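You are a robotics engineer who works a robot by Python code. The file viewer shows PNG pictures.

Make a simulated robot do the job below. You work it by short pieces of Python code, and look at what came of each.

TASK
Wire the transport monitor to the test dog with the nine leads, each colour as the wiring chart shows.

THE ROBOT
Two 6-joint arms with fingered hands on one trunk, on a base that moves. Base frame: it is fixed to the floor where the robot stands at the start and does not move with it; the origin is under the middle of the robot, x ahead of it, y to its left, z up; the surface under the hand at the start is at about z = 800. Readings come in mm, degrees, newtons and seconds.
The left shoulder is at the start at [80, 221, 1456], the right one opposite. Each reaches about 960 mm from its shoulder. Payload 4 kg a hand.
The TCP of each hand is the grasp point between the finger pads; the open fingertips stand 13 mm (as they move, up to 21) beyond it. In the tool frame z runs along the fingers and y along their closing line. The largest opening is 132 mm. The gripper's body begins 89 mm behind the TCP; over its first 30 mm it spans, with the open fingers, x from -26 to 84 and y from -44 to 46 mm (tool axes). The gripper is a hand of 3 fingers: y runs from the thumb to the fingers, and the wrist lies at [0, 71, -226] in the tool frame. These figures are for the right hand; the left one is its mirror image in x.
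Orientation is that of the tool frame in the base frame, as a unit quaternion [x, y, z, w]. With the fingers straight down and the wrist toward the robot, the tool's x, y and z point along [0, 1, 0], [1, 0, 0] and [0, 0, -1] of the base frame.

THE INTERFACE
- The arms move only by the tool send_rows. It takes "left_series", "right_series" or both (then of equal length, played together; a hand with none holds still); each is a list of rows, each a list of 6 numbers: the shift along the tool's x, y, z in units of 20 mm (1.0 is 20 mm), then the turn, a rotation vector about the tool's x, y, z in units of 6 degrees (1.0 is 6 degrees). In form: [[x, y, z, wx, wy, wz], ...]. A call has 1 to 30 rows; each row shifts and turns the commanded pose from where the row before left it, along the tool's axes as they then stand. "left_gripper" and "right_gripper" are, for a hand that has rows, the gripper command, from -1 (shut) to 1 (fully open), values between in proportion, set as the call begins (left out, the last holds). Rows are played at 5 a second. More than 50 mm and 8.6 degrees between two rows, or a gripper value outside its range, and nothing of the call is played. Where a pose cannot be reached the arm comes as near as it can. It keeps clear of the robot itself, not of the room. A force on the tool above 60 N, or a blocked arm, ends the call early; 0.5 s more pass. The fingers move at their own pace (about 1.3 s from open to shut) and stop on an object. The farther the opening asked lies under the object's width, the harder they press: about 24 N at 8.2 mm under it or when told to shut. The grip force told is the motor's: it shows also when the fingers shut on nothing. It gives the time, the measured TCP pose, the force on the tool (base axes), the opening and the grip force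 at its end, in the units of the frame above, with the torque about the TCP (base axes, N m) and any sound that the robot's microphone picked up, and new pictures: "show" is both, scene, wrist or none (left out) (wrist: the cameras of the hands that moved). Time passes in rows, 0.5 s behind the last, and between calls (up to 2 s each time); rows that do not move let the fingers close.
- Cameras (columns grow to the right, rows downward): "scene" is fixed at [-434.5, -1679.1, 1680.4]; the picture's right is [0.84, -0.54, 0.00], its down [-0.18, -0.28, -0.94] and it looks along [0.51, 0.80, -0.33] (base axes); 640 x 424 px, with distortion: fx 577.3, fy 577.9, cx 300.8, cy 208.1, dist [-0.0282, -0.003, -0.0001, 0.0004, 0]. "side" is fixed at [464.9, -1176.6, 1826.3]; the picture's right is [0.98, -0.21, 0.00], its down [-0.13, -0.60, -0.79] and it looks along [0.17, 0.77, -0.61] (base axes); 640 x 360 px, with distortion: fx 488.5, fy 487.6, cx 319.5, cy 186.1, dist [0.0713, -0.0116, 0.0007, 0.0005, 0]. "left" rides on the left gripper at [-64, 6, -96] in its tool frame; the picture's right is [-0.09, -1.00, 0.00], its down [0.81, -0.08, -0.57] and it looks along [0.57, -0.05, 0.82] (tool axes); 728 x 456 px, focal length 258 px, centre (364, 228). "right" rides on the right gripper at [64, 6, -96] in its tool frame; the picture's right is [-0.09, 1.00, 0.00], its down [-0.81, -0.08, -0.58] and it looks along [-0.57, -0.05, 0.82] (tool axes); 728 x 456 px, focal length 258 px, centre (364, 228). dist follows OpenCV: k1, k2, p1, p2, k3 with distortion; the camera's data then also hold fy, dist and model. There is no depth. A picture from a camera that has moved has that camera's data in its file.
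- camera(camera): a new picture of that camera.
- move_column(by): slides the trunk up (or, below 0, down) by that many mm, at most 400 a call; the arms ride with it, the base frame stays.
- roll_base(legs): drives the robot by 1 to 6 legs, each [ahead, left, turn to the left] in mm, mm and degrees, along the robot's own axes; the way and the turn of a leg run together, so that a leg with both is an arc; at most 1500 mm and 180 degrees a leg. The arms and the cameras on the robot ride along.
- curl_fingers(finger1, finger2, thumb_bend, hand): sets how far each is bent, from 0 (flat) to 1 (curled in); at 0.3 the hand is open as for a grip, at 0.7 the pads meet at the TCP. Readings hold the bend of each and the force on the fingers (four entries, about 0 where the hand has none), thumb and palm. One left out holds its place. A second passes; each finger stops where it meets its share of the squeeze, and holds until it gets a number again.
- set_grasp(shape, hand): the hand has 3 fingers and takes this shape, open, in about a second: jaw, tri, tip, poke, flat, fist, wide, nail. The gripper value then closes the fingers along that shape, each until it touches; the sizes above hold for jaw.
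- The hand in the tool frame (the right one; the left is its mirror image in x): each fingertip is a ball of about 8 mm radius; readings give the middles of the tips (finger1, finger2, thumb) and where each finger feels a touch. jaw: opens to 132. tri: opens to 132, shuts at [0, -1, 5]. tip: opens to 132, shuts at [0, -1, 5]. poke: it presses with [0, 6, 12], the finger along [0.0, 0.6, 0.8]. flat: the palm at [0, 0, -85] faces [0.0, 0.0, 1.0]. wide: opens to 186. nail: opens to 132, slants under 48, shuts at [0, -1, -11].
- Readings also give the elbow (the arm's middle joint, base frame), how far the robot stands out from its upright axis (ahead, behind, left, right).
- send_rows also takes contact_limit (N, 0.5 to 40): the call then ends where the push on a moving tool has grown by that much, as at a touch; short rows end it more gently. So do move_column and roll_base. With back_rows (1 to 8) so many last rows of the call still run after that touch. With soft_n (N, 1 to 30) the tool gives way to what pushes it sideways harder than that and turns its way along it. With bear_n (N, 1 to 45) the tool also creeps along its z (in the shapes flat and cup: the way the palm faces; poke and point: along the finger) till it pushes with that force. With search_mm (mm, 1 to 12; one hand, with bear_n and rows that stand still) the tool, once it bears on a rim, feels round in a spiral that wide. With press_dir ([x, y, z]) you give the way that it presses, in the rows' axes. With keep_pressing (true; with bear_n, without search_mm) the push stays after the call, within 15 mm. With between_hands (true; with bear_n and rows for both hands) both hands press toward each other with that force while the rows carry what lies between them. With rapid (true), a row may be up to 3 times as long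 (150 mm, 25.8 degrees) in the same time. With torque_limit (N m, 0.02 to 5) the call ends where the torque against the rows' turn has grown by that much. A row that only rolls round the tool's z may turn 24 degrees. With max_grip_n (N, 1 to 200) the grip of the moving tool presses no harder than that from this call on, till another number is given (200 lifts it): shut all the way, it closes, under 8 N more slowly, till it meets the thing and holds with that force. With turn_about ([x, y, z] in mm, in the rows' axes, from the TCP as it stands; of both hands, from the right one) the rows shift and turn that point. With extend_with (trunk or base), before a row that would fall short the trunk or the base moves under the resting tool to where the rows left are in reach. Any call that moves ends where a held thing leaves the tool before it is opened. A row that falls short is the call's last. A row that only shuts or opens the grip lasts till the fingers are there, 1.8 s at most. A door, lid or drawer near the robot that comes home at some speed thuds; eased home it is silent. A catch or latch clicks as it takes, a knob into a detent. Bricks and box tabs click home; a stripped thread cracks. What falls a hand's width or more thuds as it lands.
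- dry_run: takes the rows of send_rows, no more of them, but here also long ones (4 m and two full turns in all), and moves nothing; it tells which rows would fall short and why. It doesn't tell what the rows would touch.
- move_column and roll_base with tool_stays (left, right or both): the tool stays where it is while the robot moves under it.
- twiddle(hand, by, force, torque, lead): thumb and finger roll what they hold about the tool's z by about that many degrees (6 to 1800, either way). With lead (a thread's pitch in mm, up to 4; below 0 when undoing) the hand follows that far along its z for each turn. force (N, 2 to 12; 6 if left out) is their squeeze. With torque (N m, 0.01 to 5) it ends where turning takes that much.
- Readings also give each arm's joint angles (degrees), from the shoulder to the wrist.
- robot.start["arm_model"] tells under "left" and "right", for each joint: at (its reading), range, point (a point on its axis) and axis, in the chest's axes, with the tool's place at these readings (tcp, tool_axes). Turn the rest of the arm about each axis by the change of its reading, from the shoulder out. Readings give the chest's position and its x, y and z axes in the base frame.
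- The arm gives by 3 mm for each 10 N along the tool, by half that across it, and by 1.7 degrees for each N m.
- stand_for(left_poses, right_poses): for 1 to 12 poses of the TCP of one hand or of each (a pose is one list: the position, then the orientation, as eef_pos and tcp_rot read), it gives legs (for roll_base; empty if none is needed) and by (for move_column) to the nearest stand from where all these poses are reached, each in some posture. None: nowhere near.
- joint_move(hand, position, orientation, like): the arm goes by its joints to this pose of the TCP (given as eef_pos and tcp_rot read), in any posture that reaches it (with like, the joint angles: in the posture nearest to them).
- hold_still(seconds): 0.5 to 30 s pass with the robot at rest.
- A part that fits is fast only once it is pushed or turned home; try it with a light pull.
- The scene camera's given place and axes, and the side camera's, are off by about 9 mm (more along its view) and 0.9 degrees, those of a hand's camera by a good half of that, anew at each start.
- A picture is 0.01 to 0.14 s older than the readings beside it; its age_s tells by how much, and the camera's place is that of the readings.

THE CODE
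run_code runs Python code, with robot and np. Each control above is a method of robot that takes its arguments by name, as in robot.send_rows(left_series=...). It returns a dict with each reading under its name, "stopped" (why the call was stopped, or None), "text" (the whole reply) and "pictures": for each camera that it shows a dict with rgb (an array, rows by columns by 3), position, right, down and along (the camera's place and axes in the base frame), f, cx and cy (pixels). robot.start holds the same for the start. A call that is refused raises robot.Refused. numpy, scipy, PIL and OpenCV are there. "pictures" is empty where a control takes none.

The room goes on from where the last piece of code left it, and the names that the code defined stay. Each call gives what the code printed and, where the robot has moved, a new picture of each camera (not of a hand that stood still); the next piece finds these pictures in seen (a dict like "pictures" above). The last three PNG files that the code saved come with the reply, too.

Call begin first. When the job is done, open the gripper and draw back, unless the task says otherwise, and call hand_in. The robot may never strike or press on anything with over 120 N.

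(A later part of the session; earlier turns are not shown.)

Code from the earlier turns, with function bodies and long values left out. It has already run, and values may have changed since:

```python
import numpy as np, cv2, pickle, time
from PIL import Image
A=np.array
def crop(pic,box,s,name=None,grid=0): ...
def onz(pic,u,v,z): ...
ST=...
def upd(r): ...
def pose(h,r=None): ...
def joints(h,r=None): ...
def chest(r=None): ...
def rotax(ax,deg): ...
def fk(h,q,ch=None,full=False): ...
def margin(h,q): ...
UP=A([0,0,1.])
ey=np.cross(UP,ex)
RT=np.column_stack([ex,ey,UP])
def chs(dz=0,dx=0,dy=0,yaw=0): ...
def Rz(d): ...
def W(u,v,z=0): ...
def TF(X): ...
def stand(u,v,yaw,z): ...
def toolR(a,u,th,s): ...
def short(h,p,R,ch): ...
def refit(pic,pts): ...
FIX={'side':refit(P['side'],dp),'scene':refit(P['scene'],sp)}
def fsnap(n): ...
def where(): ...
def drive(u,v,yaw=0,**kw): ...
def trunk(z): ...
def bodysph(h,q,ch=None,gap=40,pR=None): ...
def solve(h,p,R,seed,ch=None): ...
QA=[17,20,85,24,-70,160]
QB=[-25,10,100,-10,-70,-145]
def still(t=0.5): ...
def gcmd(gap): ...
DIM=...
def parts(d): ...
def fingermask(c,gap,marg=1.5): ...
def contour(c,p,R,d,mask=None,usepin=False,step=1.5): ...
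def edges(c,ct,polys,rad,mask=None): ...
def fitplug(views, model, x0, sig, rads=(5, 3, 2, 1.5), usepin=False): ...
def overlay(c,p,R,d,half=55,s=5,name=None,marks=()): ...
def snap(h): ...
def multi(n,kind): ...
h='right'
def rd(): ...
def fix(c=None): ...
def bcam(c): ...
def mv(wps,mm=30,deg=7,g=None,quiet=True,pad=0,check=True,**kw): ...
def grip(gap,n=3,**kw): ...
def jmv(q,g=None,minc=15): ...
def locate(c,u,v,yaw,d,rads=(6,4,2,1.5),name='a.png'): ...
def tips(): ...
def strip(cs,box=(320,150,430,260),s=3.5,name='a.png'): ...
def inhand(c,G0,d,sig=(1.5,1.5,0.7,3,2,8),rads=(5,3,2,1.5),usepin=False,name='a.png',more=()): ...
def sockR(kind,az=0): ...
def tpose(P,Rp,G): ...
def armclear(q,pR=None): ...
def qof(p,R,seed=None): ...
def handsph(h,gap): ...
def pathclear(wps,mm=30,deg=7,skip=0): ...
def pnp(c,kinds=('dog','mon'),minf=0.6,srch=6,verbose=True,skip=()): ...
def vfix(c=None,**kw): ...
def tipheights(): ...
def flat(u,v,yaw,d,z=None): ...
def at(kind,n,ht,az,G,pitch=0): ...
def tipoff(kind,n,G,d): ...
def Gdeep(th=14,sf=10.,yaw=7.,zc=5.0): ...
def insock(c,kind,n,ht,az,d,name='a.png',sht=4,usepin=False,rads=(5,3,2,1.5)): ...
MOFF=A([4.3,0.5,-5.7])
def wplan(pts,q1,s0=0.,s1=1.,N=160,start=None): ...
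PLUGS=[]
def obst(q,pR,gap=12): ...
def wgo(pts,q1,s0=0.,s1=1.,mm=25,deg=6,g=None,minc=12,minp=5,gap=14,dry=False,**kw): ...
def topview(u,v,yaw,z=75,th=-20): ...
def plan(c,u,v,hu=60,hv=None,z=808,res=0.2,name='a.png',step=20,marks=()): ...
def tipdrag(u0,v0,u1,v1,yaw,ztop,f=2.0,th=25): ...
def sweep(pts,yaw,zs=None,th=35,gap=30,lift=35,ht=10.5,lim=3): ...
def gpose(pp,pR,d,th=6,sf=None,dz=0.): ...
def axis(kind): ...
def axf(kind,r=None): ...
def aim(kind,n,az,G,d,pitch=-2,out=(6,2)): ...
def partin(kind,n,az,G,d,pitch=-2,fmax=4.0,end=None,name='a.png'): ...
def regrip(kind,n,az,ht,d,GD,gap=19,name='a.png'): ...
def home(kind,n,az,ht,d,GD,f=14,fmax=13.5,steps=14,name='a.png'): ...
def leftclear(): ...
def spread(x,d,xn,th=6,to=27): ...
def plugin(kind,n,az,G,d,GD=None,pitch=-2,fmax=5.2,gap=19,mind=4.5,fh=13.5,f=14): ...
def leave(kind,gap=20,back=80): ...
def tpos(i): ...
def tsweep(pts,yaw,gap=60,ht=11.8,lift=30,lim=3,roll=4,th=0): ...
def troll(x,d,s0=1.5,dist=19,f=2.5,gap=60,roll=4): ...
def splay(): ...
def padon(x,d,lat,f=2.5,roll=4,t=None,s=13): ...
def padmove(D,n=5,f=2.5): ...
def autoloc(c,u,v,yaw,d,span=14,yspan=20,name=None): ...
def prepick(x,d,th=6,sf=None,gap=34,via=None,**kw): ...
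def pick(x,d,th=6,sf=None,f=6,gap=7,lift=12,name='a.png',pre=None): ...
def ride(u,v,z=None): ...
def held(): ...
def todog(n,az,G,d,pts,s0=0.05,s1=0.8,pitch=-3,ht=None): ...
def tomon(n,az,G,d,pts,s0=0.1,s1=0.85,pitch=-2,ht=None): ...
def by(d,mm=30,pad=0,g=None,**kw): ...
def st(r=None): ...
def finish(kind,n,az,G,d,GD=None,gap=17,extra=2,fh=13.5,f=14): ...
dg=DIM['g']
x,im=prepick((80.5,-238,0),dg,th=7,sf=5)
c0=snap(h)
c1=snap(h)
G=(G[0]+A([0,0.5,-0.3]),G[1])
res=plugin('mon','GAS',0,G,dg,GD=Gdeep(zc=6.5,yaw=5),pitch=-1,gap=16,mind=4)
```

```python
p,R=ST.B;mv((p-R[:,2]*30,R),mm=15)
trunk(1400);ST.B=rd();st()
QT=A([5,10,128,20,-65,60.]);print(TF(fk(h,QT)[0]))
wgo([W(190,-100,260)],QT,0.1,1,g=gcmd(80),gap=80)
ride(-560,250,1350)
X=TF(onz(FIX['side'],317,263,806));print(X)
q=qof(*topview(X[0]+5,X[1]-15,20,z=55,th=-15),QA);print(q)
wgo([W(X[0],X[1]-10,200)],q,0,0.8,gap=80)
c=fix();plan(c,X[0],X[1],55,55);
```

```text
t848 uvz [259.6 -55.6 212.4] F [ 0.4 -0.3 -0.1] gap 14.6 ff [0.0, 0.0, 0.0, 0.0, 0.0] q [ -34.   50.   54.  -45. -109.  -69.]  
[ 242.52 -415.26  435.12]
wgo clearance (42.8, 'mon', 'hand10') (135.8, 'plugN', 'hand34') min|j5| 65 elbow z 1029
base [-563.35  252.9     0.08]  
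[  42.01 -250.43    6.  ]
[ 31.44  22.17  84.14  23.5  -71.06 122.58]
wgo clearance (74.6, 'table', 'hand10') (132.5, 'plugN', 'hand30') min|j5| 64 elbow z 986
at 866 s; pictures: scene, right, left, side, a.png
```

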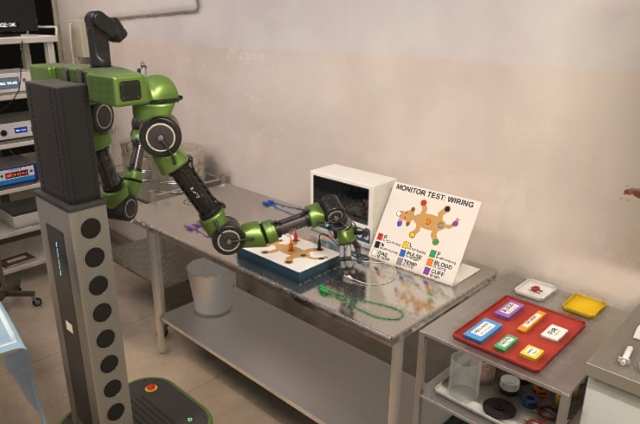

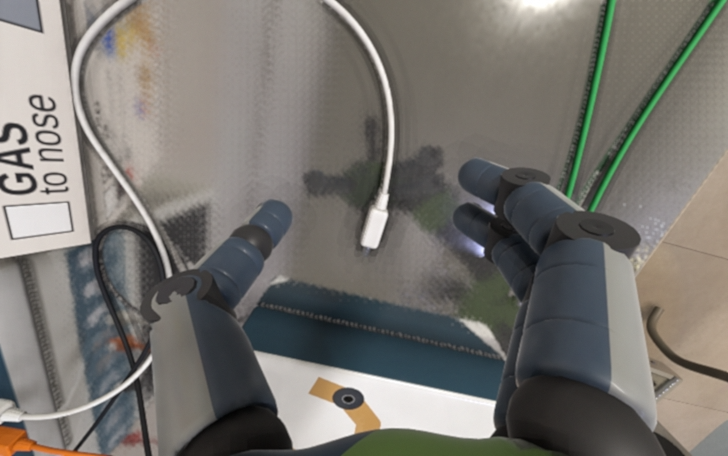

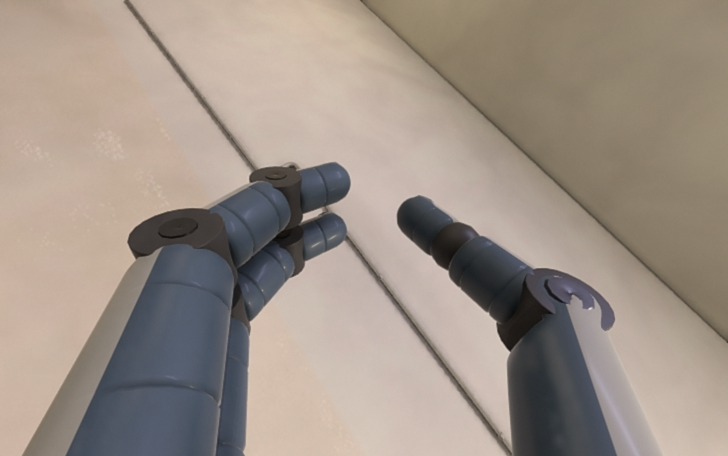

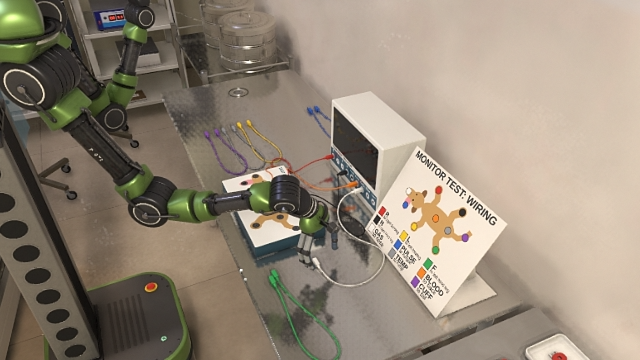

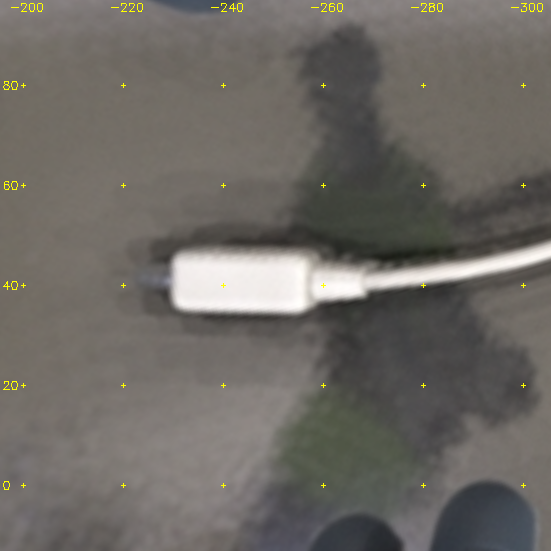

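```python
x,im=prepick((41,-230.5,-1),dg,th=7,sf=5)
G=pick(x,dg,th=7,sf=5,pre=im,name='b.png')
G=todog('GAS',5,G,dg,[W(55,-245,150),W(110,-120,250),W(90,60,260),W(10,160,220)],s0=0.1,s1=0.8,pitch=-1)
```

```text
match [   0.91   40.   -227.5     0.  ]
plug [  40.49 -229.26   -2.01] fit 0.29
t872 uvz [  39.1 -245.8   15.4] F [-0.3  1.   1.1] gap 17.5 ff [0.0, 0.0, 0.1, 0.0, 1.7] q [ 34.  27.  71.  25. -69. 148.] STOP:touch 
touch 1.7 over plan
[0.0, 0.0, 0.0, 0.0, 3.6, 0.0] [None, None, [4.3, -18.7, 13.7]]
in hand dx [-0.13  0.42  0.08  0.01 -0.03  0.37] fit 0.36 front [-16.09   0.33  11.67] axis [-0.99  0.01  0.12]
t876 uvz [  38.8 -247.    23.3] F [-0.4 -0.3 -0.2] gap 9.4 ff [2.4, 3.1, 0.0, 0.0, 5.4] q [ 34.  27.  72.  25. -71. 149.]  
   tips [[12.3, 12.1, 4.7], [-12.0, 12.3, 5.4], [0.0, -13.7, 4.8]] touch [[12.1, 5.8, 5.1], [-11.5, 5.4, 4.7], [-0.1, -7.1, 3.6]] gf 6.0
in hand dx [ 0.02 -0.47  0.19 -1.06 -0.24  0.25] fit 0.56 front [-16.15  -0.29  11.39] axis [-0.99  0.01  0.12]
at depth [-12. -18. 101.  90. -30.   2.] {'tips': (4, 'dog'), 'fing': (5, 'dog'), 'body': (14, 'dog'), 'wrist': (47, 'dog'), 'fore': (69, 'table'), 'elbow': (258, 'table'), 'upper': (369, 'table')} (107.0, 'plugR', 'hand2')
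wgo clearance (71.7, 'dog', 'hand10') (87.7, 'plugR', 'hand12') min|j5| 30 elbow z 973
t889 uvz [ -3.  162.1  95.1] F [ 0.2 -0.1 -0.4] gap 9.9 ff [2.8, 2.7, 0.0, 0.1, 5.5] q [-11. -18. 105.  84. -30.   9.]  
pnp ['dR', 'dN', 'dPULSE', 'dBLOOD', 'dGAS', 'mR', 'mL', 'mF', 'mPULSE', 'mBLOOD', 'mGAS', 'mTEMP', 'mCUFF'] shift [ 0.4  0.3 -0.4] [ 0.09  0.03 -0.03] maxres 0.32
in hand dx [-0.06 -0.24  0.26  0.14 -2.24 -1.73] fit 0.62 front [-16.2   -1.01  10.38] axis [-1.   -0.02  0.08]
at 889 s; pictures: scene, right, side, b.png, a.png
```

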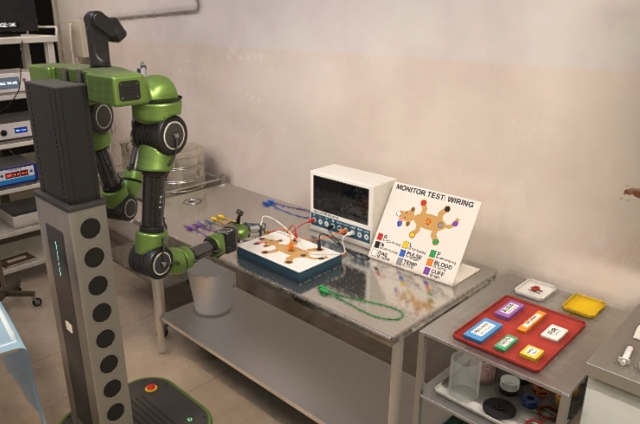

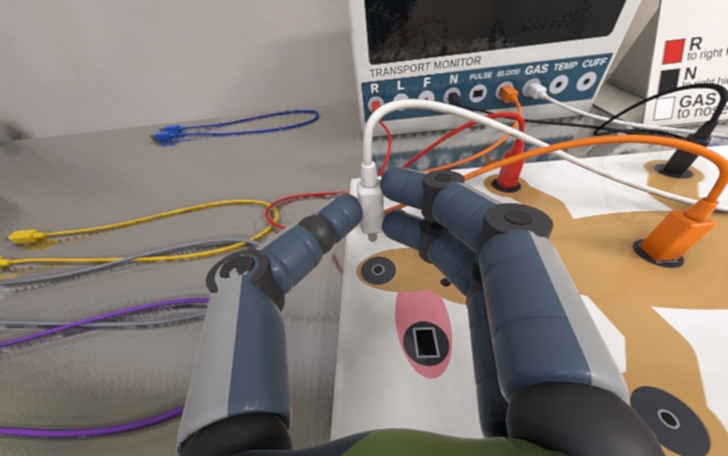

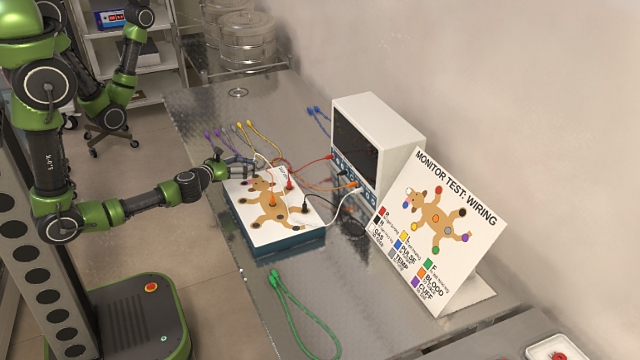

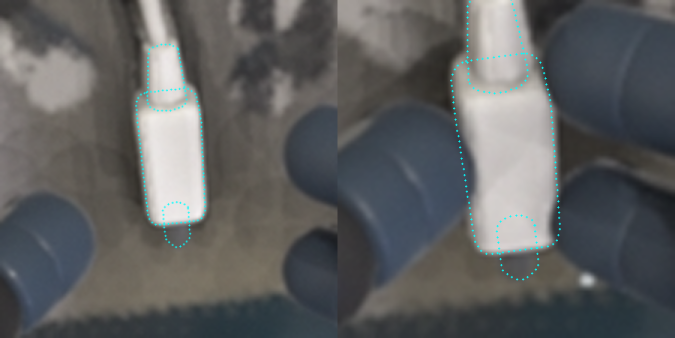

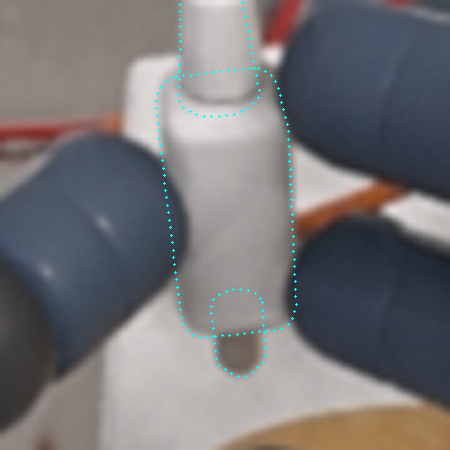

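```python
G=(G[0]+A([-0.2,0.1,0.6]),G[1]@rotax([0,1,0],1.0));print(G[1][:,0])
res=plugin('dog','GAS',5,G,dg,GD=Gdeep(yaw=5),pitch=-1,gap=18,mind=3.8)
if res and res[0]:
    leave('dog');PLUGS.append('GAS');st()
    crop(fsnap('side'),(200,130,400,280),4.5,'b.png')
```

```text
[-1.   -0.02  0.09]
tip [ 0.6 -0.7  1.8]
in hand dx [-1.49 -0.23 -0.12 -0.19 -0.12 -0.6 ] fit 0.57 front [-14.9   -1.31  10.9 ] axis [-0.99 -0.03  0.09]
forces [-0.2, 1.8, 3.5, 5.0, 7.3] tip [-0.1  0.7 -4.2] 
t896 uvz [ -3.5 161.8  64.2] F [-0.6  0.1  7.3] gap 10.5 ff [3.1, 2.7, 0.1, 0.0, 6.1] q [-11. -17.  98.  94. -31.  -5.]  
in socket: stands out 5.1 roll,pitch,yaw [1.43 0.07 1.72] fit 0.47
t903 uvz [  0.6 162.8  71.7] F [ 0.2 -0.2  0.6] gap 7.5 ff [6.2, 7.4, 0.1, 0.0, 13.0] q [ -8. -16. 105.  70. -40.  20.]  
forces [5.3, 7.9, 10.3, '8.1*', 9.2, 11.1] heard: snap
t908 uvz [  2.5 161.9  66.1] F [-0.1 -0.2 11.1] gap 7.5 ff [9.3, 8.1, 0.1, 0.1, 13.8] q [ -8. -16. 104.  71. -39.  18.]  
in socket: stands out 0.1 roll,pitch,yaw [-0.31  0.17 -0.76] fit 0.49
t910 uvz [ -0.4 161.5  66. ] F [0.2 0.3 0.5] gap 7.4 ff [6.2, 7.6, 0.0, 0.0, 13.3] q [ -8. -16. 104.  70. -40.  19.]  
t914 uvz [-51.5 158.3 137.8] F [-0.5  0.5 -0.7] gap 19.4 ff [0.1, 0.1, 0.0, 0.0, 0.0] q [ -9. -25. 123.  60. -43.  33.]
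at 914 s; pictures: scene, right, side, a.png, b.png
```

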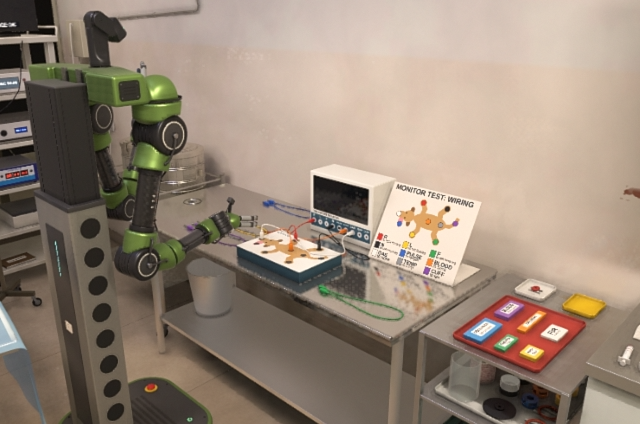

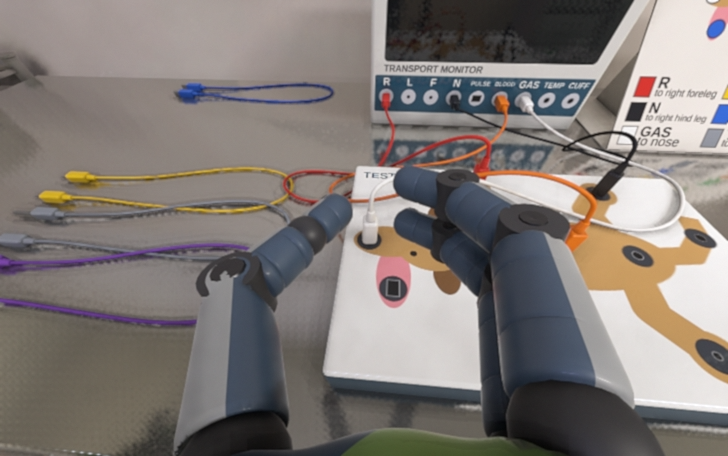

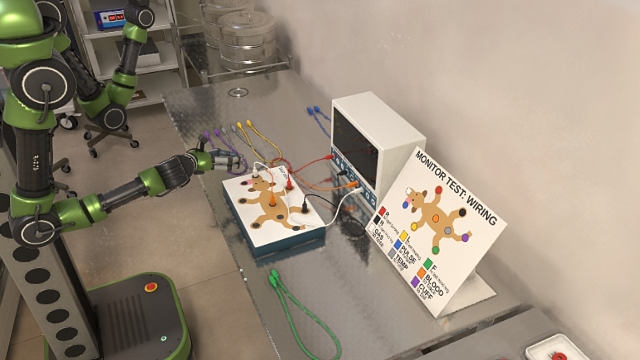

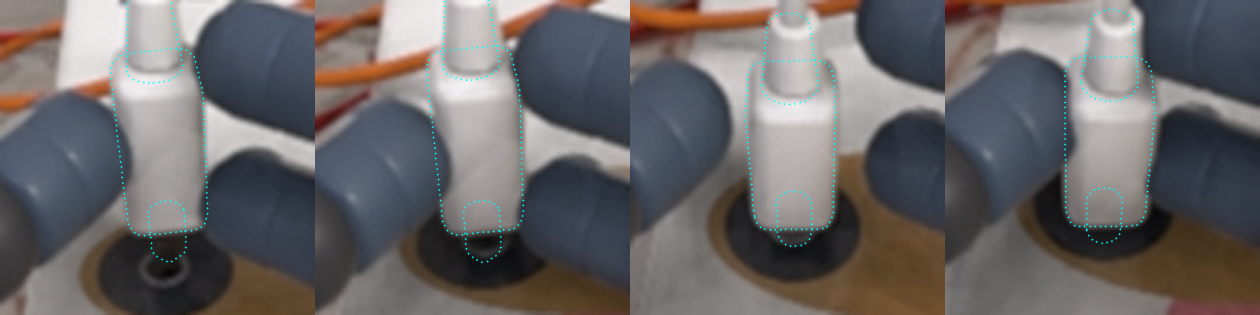

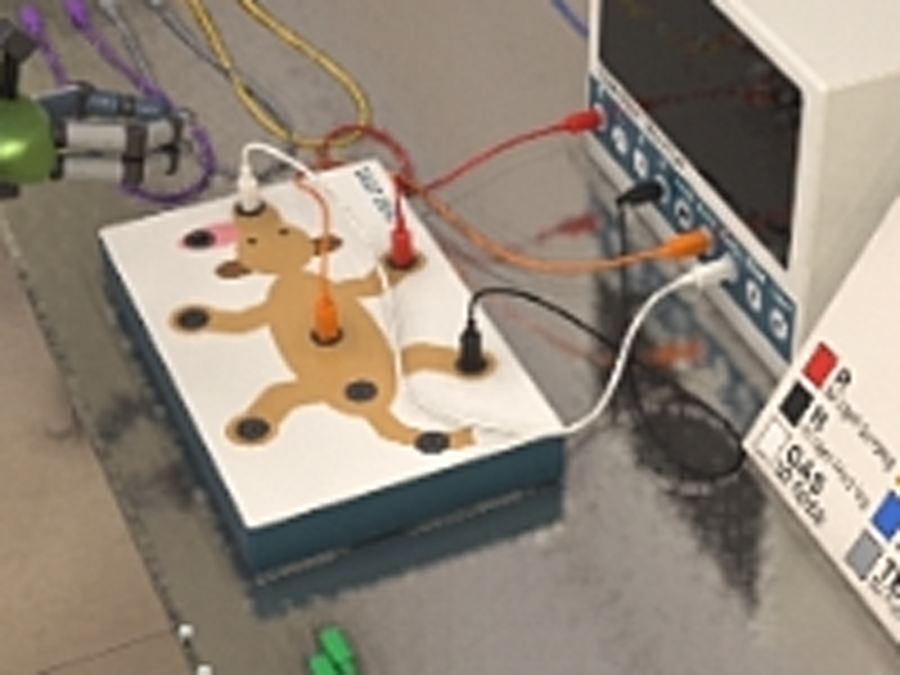

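```python
by(UP*90)
ride(-520,470,1380)
q=qof(*topview(-25,520,0,z=55,th=-15),QB);print(q)
wgo([W(-20,440,240),W(-25,510,170)],q,0.05,0.8,g=gcmd(90),gap=90)
c=fix();plan(c,-5,545,80,50);
```

```text
base [-518.63  469.26    0.48]  
[ -43.84   15.05   89.69  -36.34  -82.91 -144.08]
wgo clearance (61.9, 'table', 'hand10') (182.8, 'plugGAS', 'hand13') min|j5| 53 elbow z 1003
at 934 s; pictures: scene, right, left, side, a.png
```

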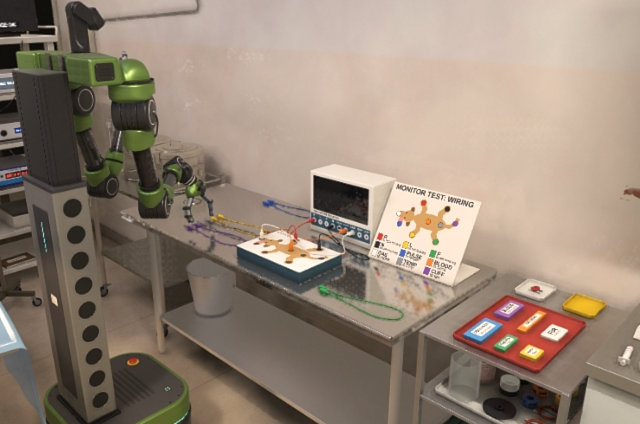

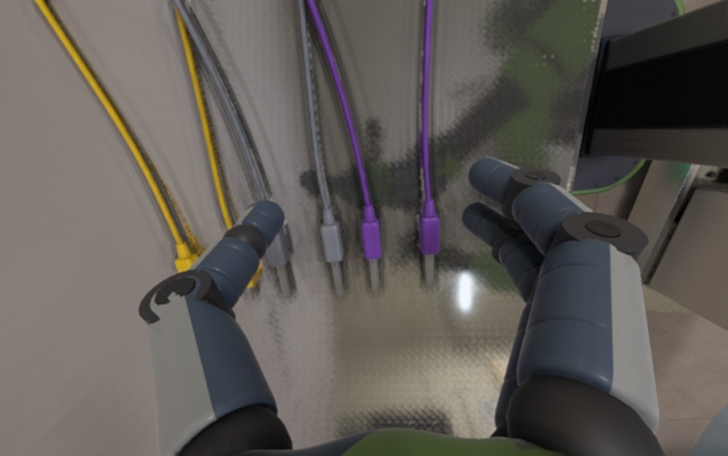

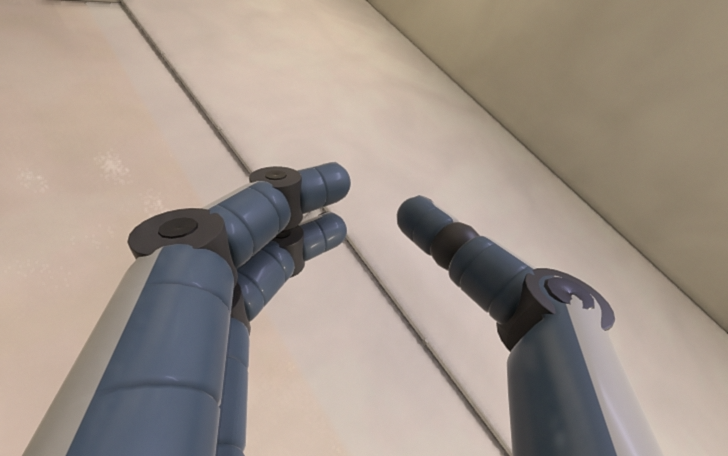

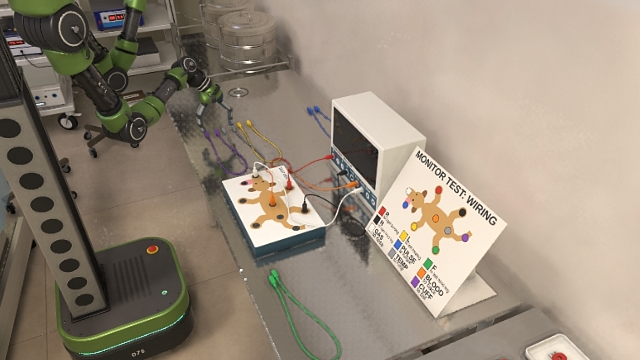

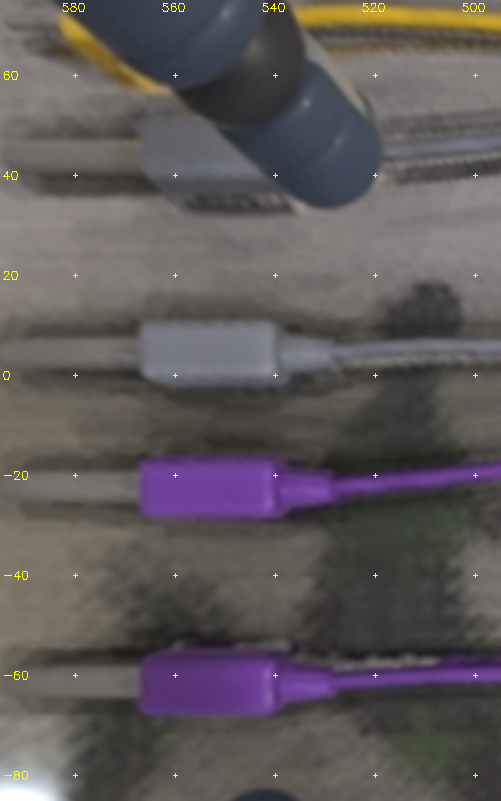

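```python
ST.name='CUFF';dj=DIM['j']
x,im=prepick((-22.5,567,0),dj)
spread(x,dj,(x[0]+27,x[1],0))
x,im=prepick(x,dj,gap=26)
G=pick(x,dj,pre=im,name='b.png')
def upright(P,el,az=0):
    Rp=Rz(az)@rotax(ey,-el)@sockR('mon');return tpose(P,Rp,G)
p,R=upright(W(20,380,640),55,20)
print(short(h,p-MOFF,R,chs(0)))
```

```text
match [  0.74 -22.5  568.     1.  ]
plug [-21.89 566.93  -0.28] fit 0.25
match [  0.74 -22.39 567.93   0.72]
plug [-21.86 566.52  -0.23] fit 0.26
t945 uvz [-21.9 552.4  14.1] F [-0.3  0.2  0.7] gap 17.8 ff [0.1, 0.1, 0.1, 0.1, 1.2] q [ -38.   11.   90.  -20.  -68. -137.] STOP:touch 
touch -0.3 over plan
[0.0, 0.0, 0.0, 0.1, 3.3, 0.0] [None, None, [5.4, -18.7, 14.3]]
in hand dx [ 1.46 -0.17  0.08 -0.   -0.03 -0.12] fit 0.23 front [-13.85  -0.38  11.  ] axis [-0.99 -0.    0.1 ]
in hand dx [ 0.3   0.35  0.03  0.05 -0.02  0.04] fit 0.24 front [-12.68   0.19  10.96] axis [-0.99  0.    0.1 ]
t951 uvz [-22.1 553.7  22.7] F [-0.3 -0.1 -0.3] gap 9.5 ff [2.9, 2.8, 0.1, 0.1, 5.7] q [ -38.   11.   92.  -20.  -70. -138.]  
   tips [[12.7, 11.8, 5.7], [-12.6, 12.1, 4.4], [0.4, -14.8, 3.6]] touch [[12.2, 4.6, 5.0], [-11.8, 5.4, 4.7], [0.8, -7.3, 4.0]] gf 5.9
in hand dx [ 0.05 -0.6   0.03 -1.22 -0.17 -1.12] fit 0.37 front [-12.74  -0.94  10.84] axis [-0.99 -0.02  0.1 ]
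at 951 s; pictures: scene, right, side, b.png
```

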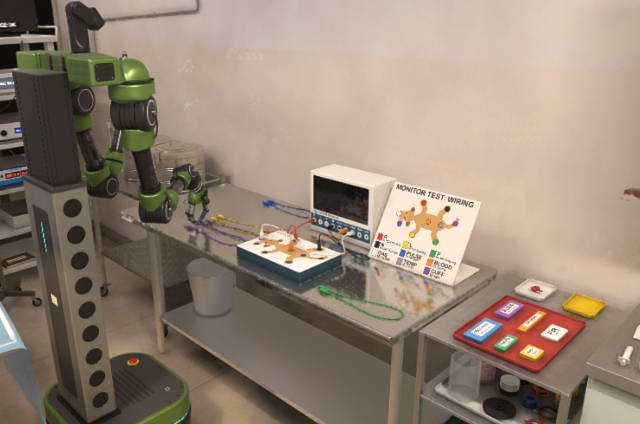

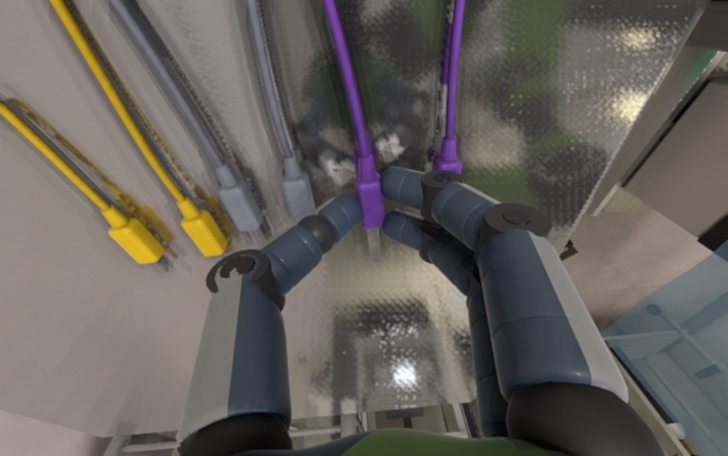

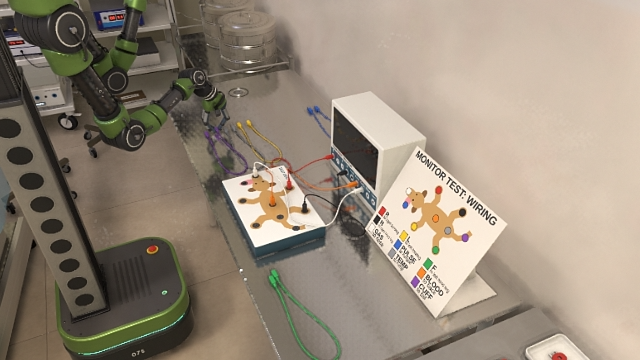

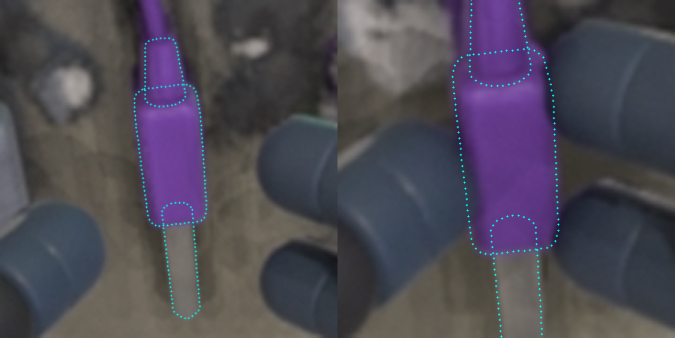

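```python
def posq(P,w,ch=None):
    q=np.r_[joints(h)[:3],w].astype(float);q[1:3]=[50,100]
    for it in range(40):
        p,R,pt,ax=fk(h,q,ch,True);e=P-MOFF-p
        if np.linalg.norm(e)<0.1:break
        J=np.cross(ax[:3],p-pt[:3]).T;q[:3]+=np.clip(np.degrees(np.linalg.solve(J.T@J+50*np.eye(3),J.T@e)),-15,15)
    return q,np.linalg.norm(e),R
for w in[(-20,-70,-110),(-30,-90,-110),(-20,-50,-100),(-40,-70,-100),(-10,-90,-120)]:
    q,e,R=posq(W(60,450,640),w);print(w,q.round(0),round(e),'pin',(R@G[1][:,0]@RT).round(2),'z',(R[:,2]@RT).round(2))
```

```text
(-20, -70, -110) [ -21.   32.  143.  -20.  -70. -110.] 0 pin [-0.17  0.41  0.9 ] z [ 0.78  0.62 -0.03]
(-30, -90, -110) [ -26.   41.  141.  -30.  -90. -110.] 0 pin [0.08 0.36 0.93] z [ 0.82  0.55 -0.18]
(-20, -50, -100) [ -19.   24.  141.  -20.  -50. -100.] 0 pin [-0.35  0.3   0.89] z [0.74 0.65 0.18]
(-40, -70, -100) [ -29.   31.  142.  -40.  -70. -100.] 0 pin [-0.1   0.32  0.94] z [0.87 0.48 0.04]
(-10, -90, -120) [ -18.   43.  140.  -10.  -90. -120.] 0 pin [-0.04  0.53  0.85] z [ 0.7   0.66 -0.27]
at 951 s; pictures: none, as the robot has not moved
```

```python
import glob, os
fs=sorted(glob.glob('h*.py'),key=lambda s:int(s[1:-3]))
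for f in fs: print(f,os.path.getsize(f))
st()
```

```text
h1.py 2137
h2.py 4611
h3.py 2990
h4.py 1345
h5.py 1909
h6.py 538
h7.py 951
h8.py 1490
h9.py 5790
h10.py 2404
h11.py 605
h12.py 1137
h13.py 594
h14.py 1362
h15.py 463
h16.py 950
h17.py 2340
h18.py 775
h19.py 429
h20.py 618
h21.py 1513
h22.py 2118
h23.py 490
h24.py 877
h25.py 1542
h26.py 1103
h27.py 2961
h28.py 1038
h29.py 772
h30.py 460
t951 uvz [-22.1 553.7  22.7] F [-0.3 -0.1 -0.3] gap 9.5 ff [2.9, 2.8, 0.1, 0.1, 5.7] q [ -38.   11.   92.  -20.  -70. -138.]
at 951 s; pictures: none, as the robot has not moved
```

```python
c=fsnap('side'); crop(c,(0,0,640,360),2,name='a.png')
c2=snap(h); Image.fromarray(c2['rgb']).save('b.png')
c3=fsnap('scene'); crop(c3,(120,60,640,424),2,name='c.png')
print(G,where(),chest()[0])
```

```text
(array([-12.74,  -0.94,  10.84]), array([[-0.99, -0.01, -0.1 ],
       [-0.02,  1.  ,  0.06],
       [ 0.1 ,  0.06, -0.99]])) (np.float64(-518.6308942189304), np.float64(469.26282141426105), np.float64(0.48466301110523524)) [ -33.9  347.1 1378.4]
at 951 s; pictures: a.png, b.png, c.png
```

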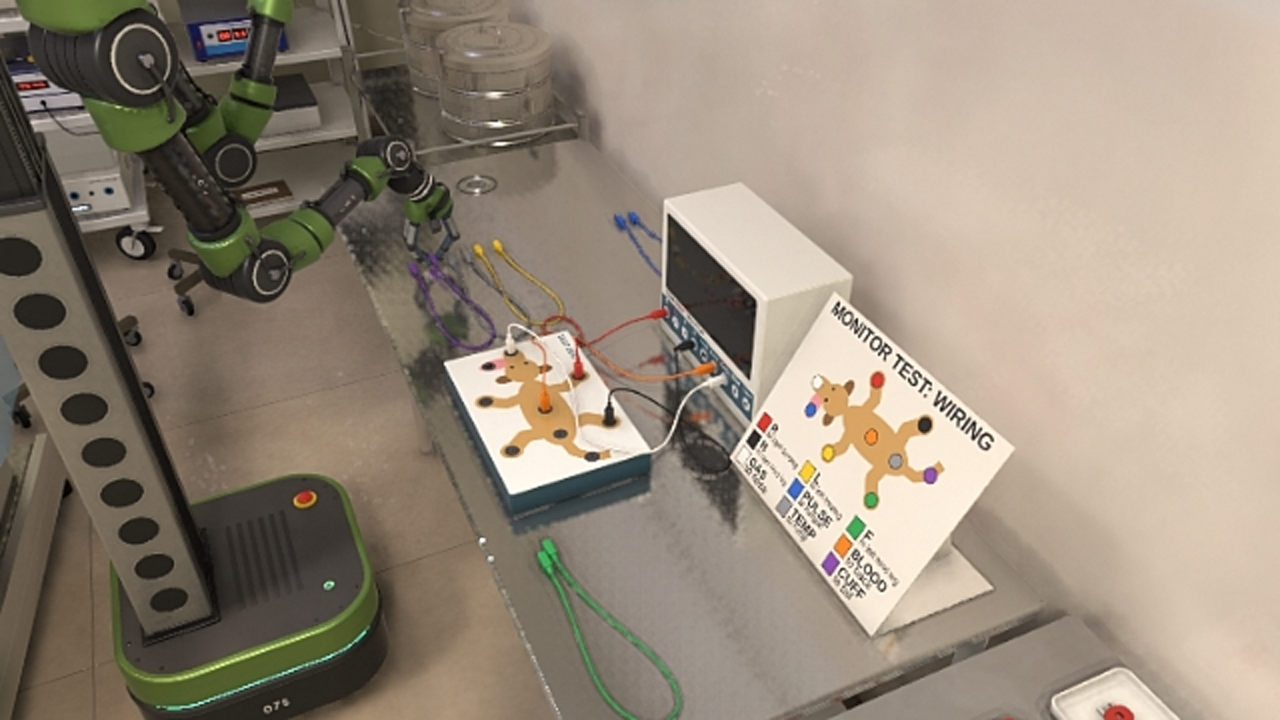

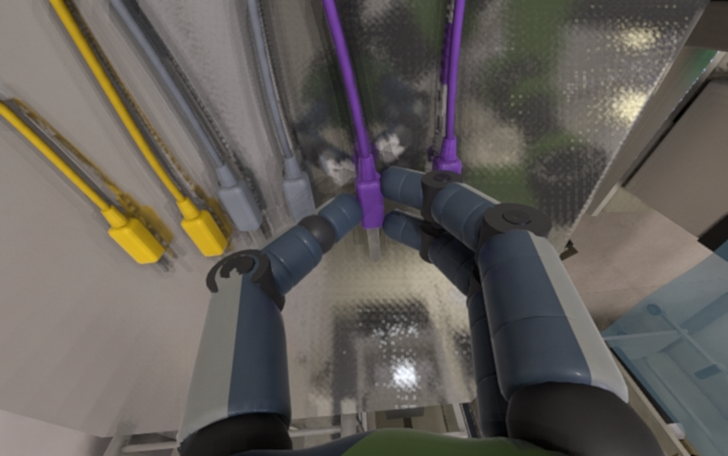

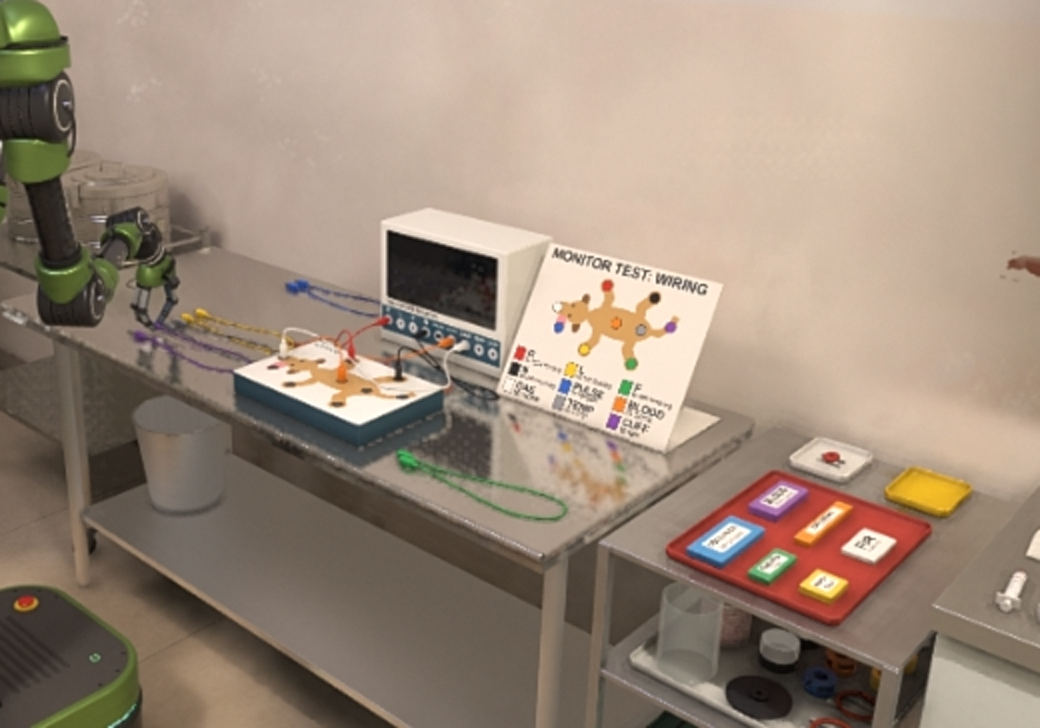

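```python
q1,e,R=posq(W(20,470,400),(-25,-85,-125));print(q1,e,(R@G[1][:,0])@RT)
out=wgo([W(-20,545,100)],q1,0.1,1.0,dry=True)
for p,R,q in out[::20]:print(TF(p).round(0),((R@G[1][:,0])@RT).round(2),q.round(0))
print(TF(pose('left')[0]))
```

```text
[ -28.61   15.16  141.72  -25.    -85.   -125.  ] 0.015434093310011871 [0.23 0.75 0.62]
wgo clearance (43.1, 'table', 'hand0') (269.8, 'plugGAS', 'hand34') min|j5| 70 elbow z 1009
[-22. 553.  27.] [0.02 1.   0.01] [ -38.   11.   92.  -20.  -70. -138.]
[-21. 548.  75.] [0.04 1.   0.09] [ -38.    7.  103.  -20.  -70. -137.]
[-17. 539. 122.] [0.08 0.98 0.16] [ -37.    6.  112.  -21.  -72. -135.]
[-11. 528. 169.] [0.13 0.96 0.24] [ -36.    5.  119.  -22.  -74. -134.]
[ -5. 516. 216.] [0.17 0.93 0.31] [ -34.    6.  125.  -22.  -77. -132.]
[  2. 504. 262.] [0.2  0.9  0.39] [ -33.    7.  130.  -23.  -79. -130.]
[  8. 493. 309.] [0.22 0.86 0.47] [ -31.    9.  135.  -24.  -81. -128.]
[ 14. 481. 356.] [0.23 0.8  0.55] [ -30.   12.  139.  -24.  -83. -127.]
[-90.02 922.23 698.3 ]
at 951 s; pictures: none, as the robot has not moved
```

```python
wgo([W(-20,545,100)],q1,0.1,1.0,mm=15,deg=4);held();st()
c=fsnap('side'); crop(c,(100,0,420,240),3,name='a.png')
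for f in('b.png','c.png'):os.remove(f)
```

```text
wgo clearance (43.1, 'table', 'hand0') (269.8, 'plugGAS', 'hand34') min|j5| 70 elbow z 1009
t957 uvz [ 20.6 470.7 400.8] F [-0.5 -0.5 -0.4] gap 9.4 ff [2.9, 2.8, 0.1, 0.1, 5.5] q [ -29.   15.  141.  -25.  -84. -125.]
at 957 s; pictures: scene, right, side, a.png
```

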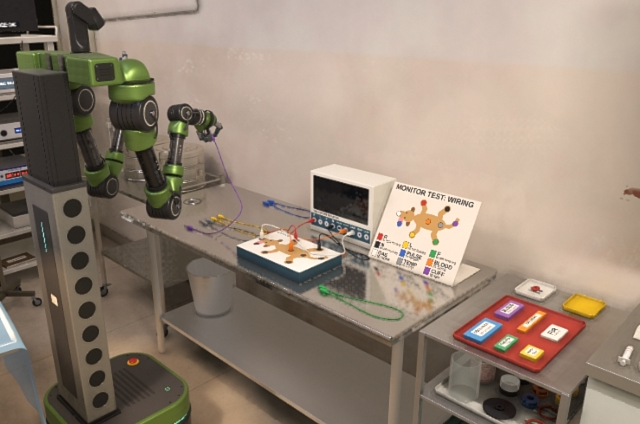

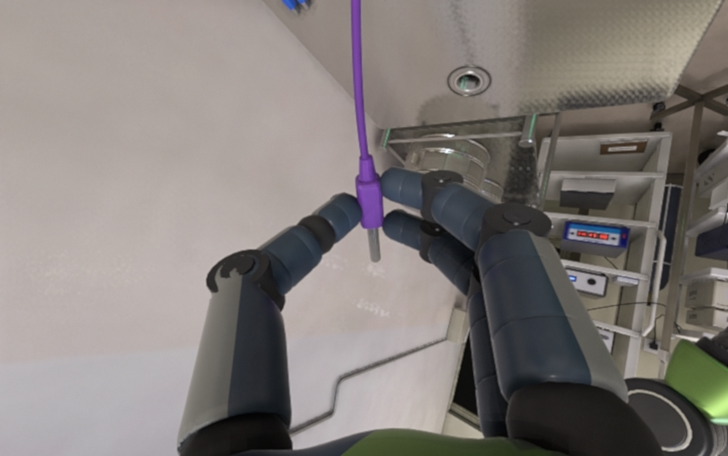

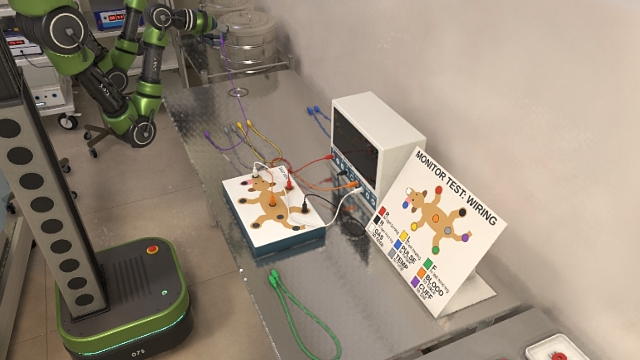

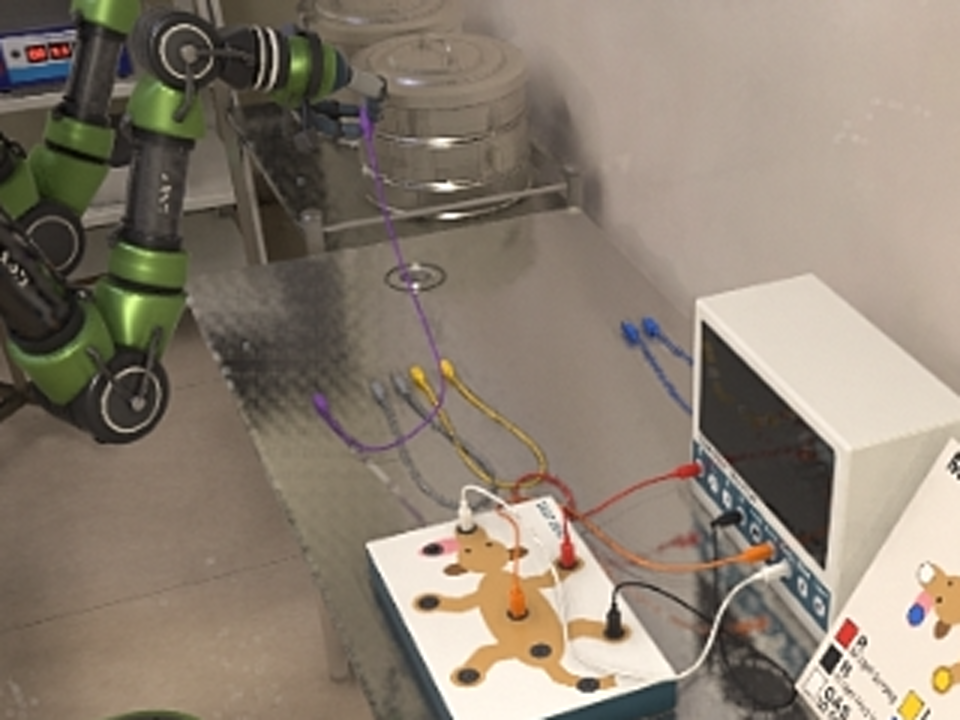

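```python
q1,e,R=posq(W(20,500,600),(-30,-90,-112));print(q1,e,(R@G[1][:,0])@RT,margin(h,q1))
wgo([],q1,0.0,1.0,mm=12,deg=3);held();st()
r=upd(robot.move_column(by=100));ST.B=rd();ST.off=np.zeros(3);held();st()
c=fsnap('scene'); crop(c,(120,0,420,300),3,name='a.png')
```

```text
[ -32.58   35.75  144.32  -30.    -90.   -112.  ] 0.003991893121362272 [0.07 0.42 0.9 ] 2.682530838400396
wgo clearance (208.7, 'table', 'upper48') (281.9, 'plugGAS', 'upper48') min|j5| 84 elbow z 1027
t961 uvz [ 21.7 503.3 599.4] F [ 0.1 -0.2 -0.3] gap 9.4 ff [2.9, 2.7, 0.1, 0.0, 5.6] q [ -33.   35.  144.  -30.  -89. -112.]  
t963 uvz [ 21.  503.1 699.4] F [ 0.4  0.  -1. ] gap 9.4 ff [2.9, 2.7, 0.0, 0.0, 5.5] q [ -33.   36.  144.  -30.  -90. -112.]
at 964 s; pictures: scene, right, left, side, a.png
```

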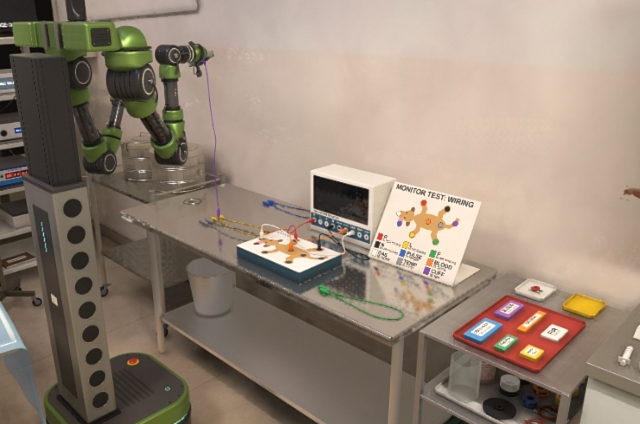

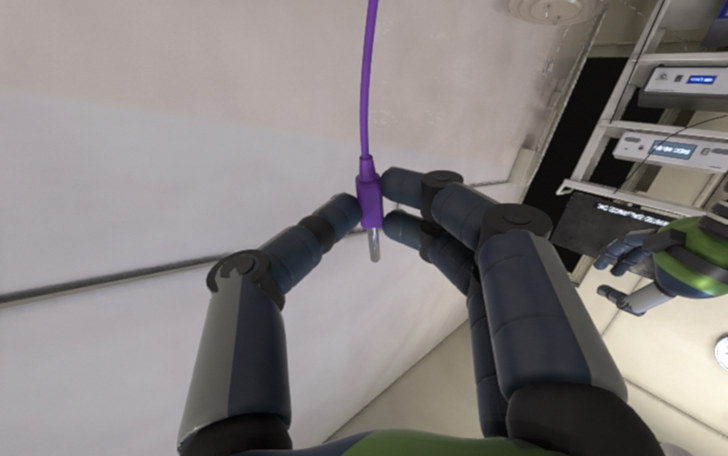

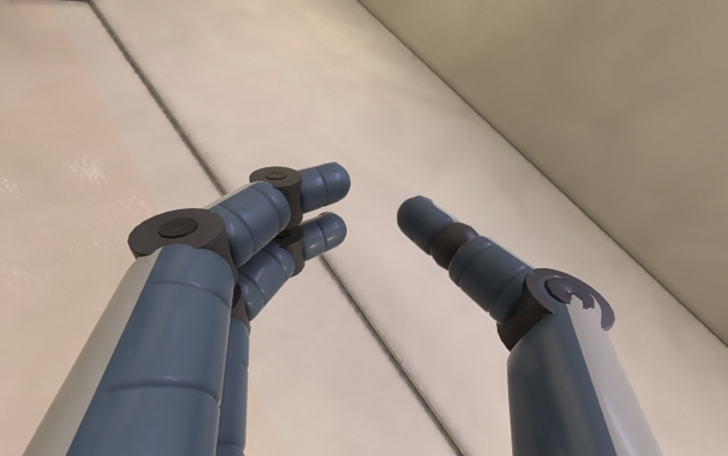

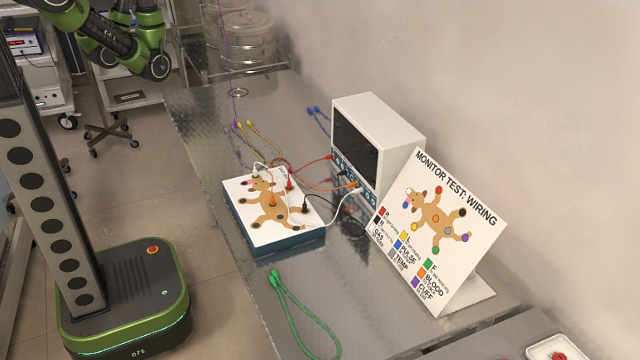

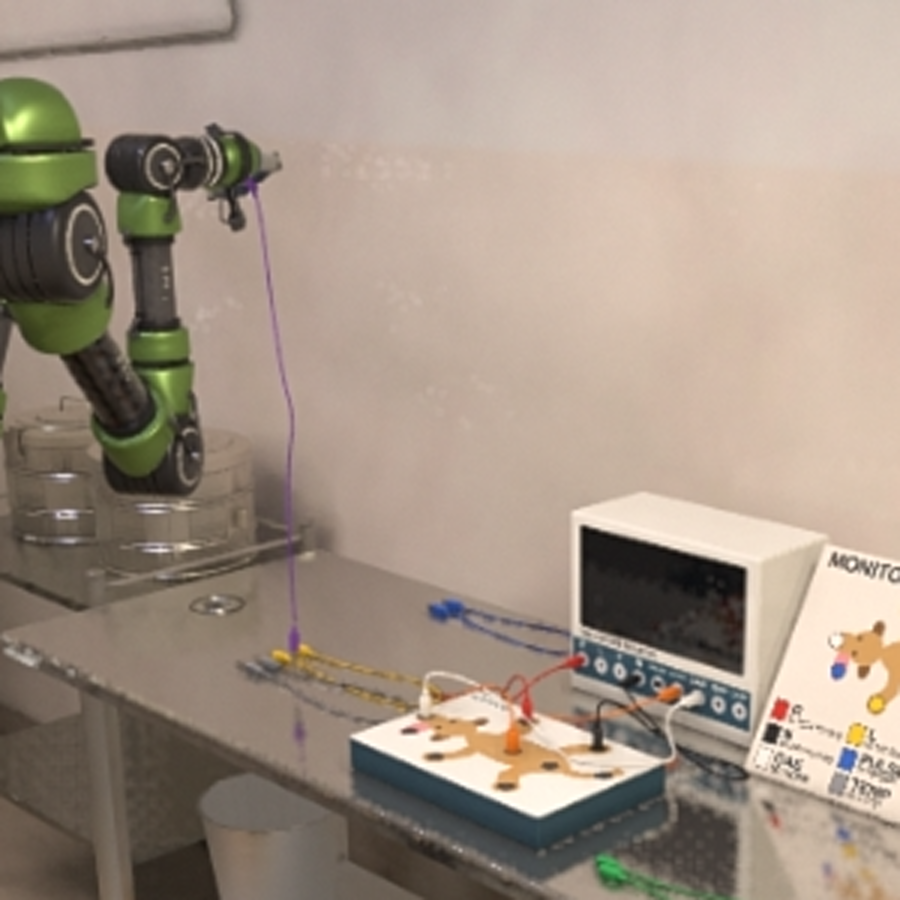

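```python
r=upd(robot.move_column(by=140));print(r['stopped']);ST.B=rd();held();st();print(chest()[0])
for px in [(270,272),(300,302),(330,328),(341,347),(320,360),(296,335)]:print(px,TF(onz(FIX['side'],*px,802)).round(0))
c=fsnap('scene'); crop(c,(120,0,420,300),3,name='a.png');cs=fsnap('side')
for vb in(-200,-120,-40):
  for z in (1270,1340):
    print(vb,z,short(h,*(lambda p,R:(p-MOFF,R))(*at('mon','CUFF',20,0,G,-2)),stand(-435,vb,0,z)))
```

```text
None
t968 uvz [ 21.1 504.3 806.4] F [-0.5  0.5  0.2] gap 9.4 ff [2.9, 2.7, 0.1, 0.1, 5.6] q [ -33.   36.  144.  -30.  -90. -112.]  
[ -35.   347.2 1585.4]
(270, 272) [ -88. -224.    2.]
(300, 302) [ -53. -353.    2.]
(330, 328) [ -17. -456.    2.]
(341, 347) [ -17. -514.    2.]
(320, 360) [ -76. -524.    2.]
(296, 335) [-101. -440.    2.]
-200 1270 [-31, 55, 42, -37, -108, -65]c21 [-31, 55, 42, 143, 108, 115]c21
-200 1340 [-31, 59, 22, -35, -95, -55]c21 [-31, 59, 22, 145, 95, 125]c21
-120 1270 [-25, 45, 59, -39, -111, -75]c21 [-25, 45, 59, 141, 111, 105]c21
-120 1340 [-25, 45, 50, -37, -102, -68]c21 [-25, 45, 50, 143, 102, 112]c21
-40 1270 [-18, 40, 70, -40, -110, -84]c21 [-18, 40, 70, 140, 110, 96]c21
-40 1340 [-18, 38, 61, -38, -102, -77]c21 [-18, 38, 61, 142, 102, 103]c21
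at 968 s; pictures: scene, right, left, side, a.png
```

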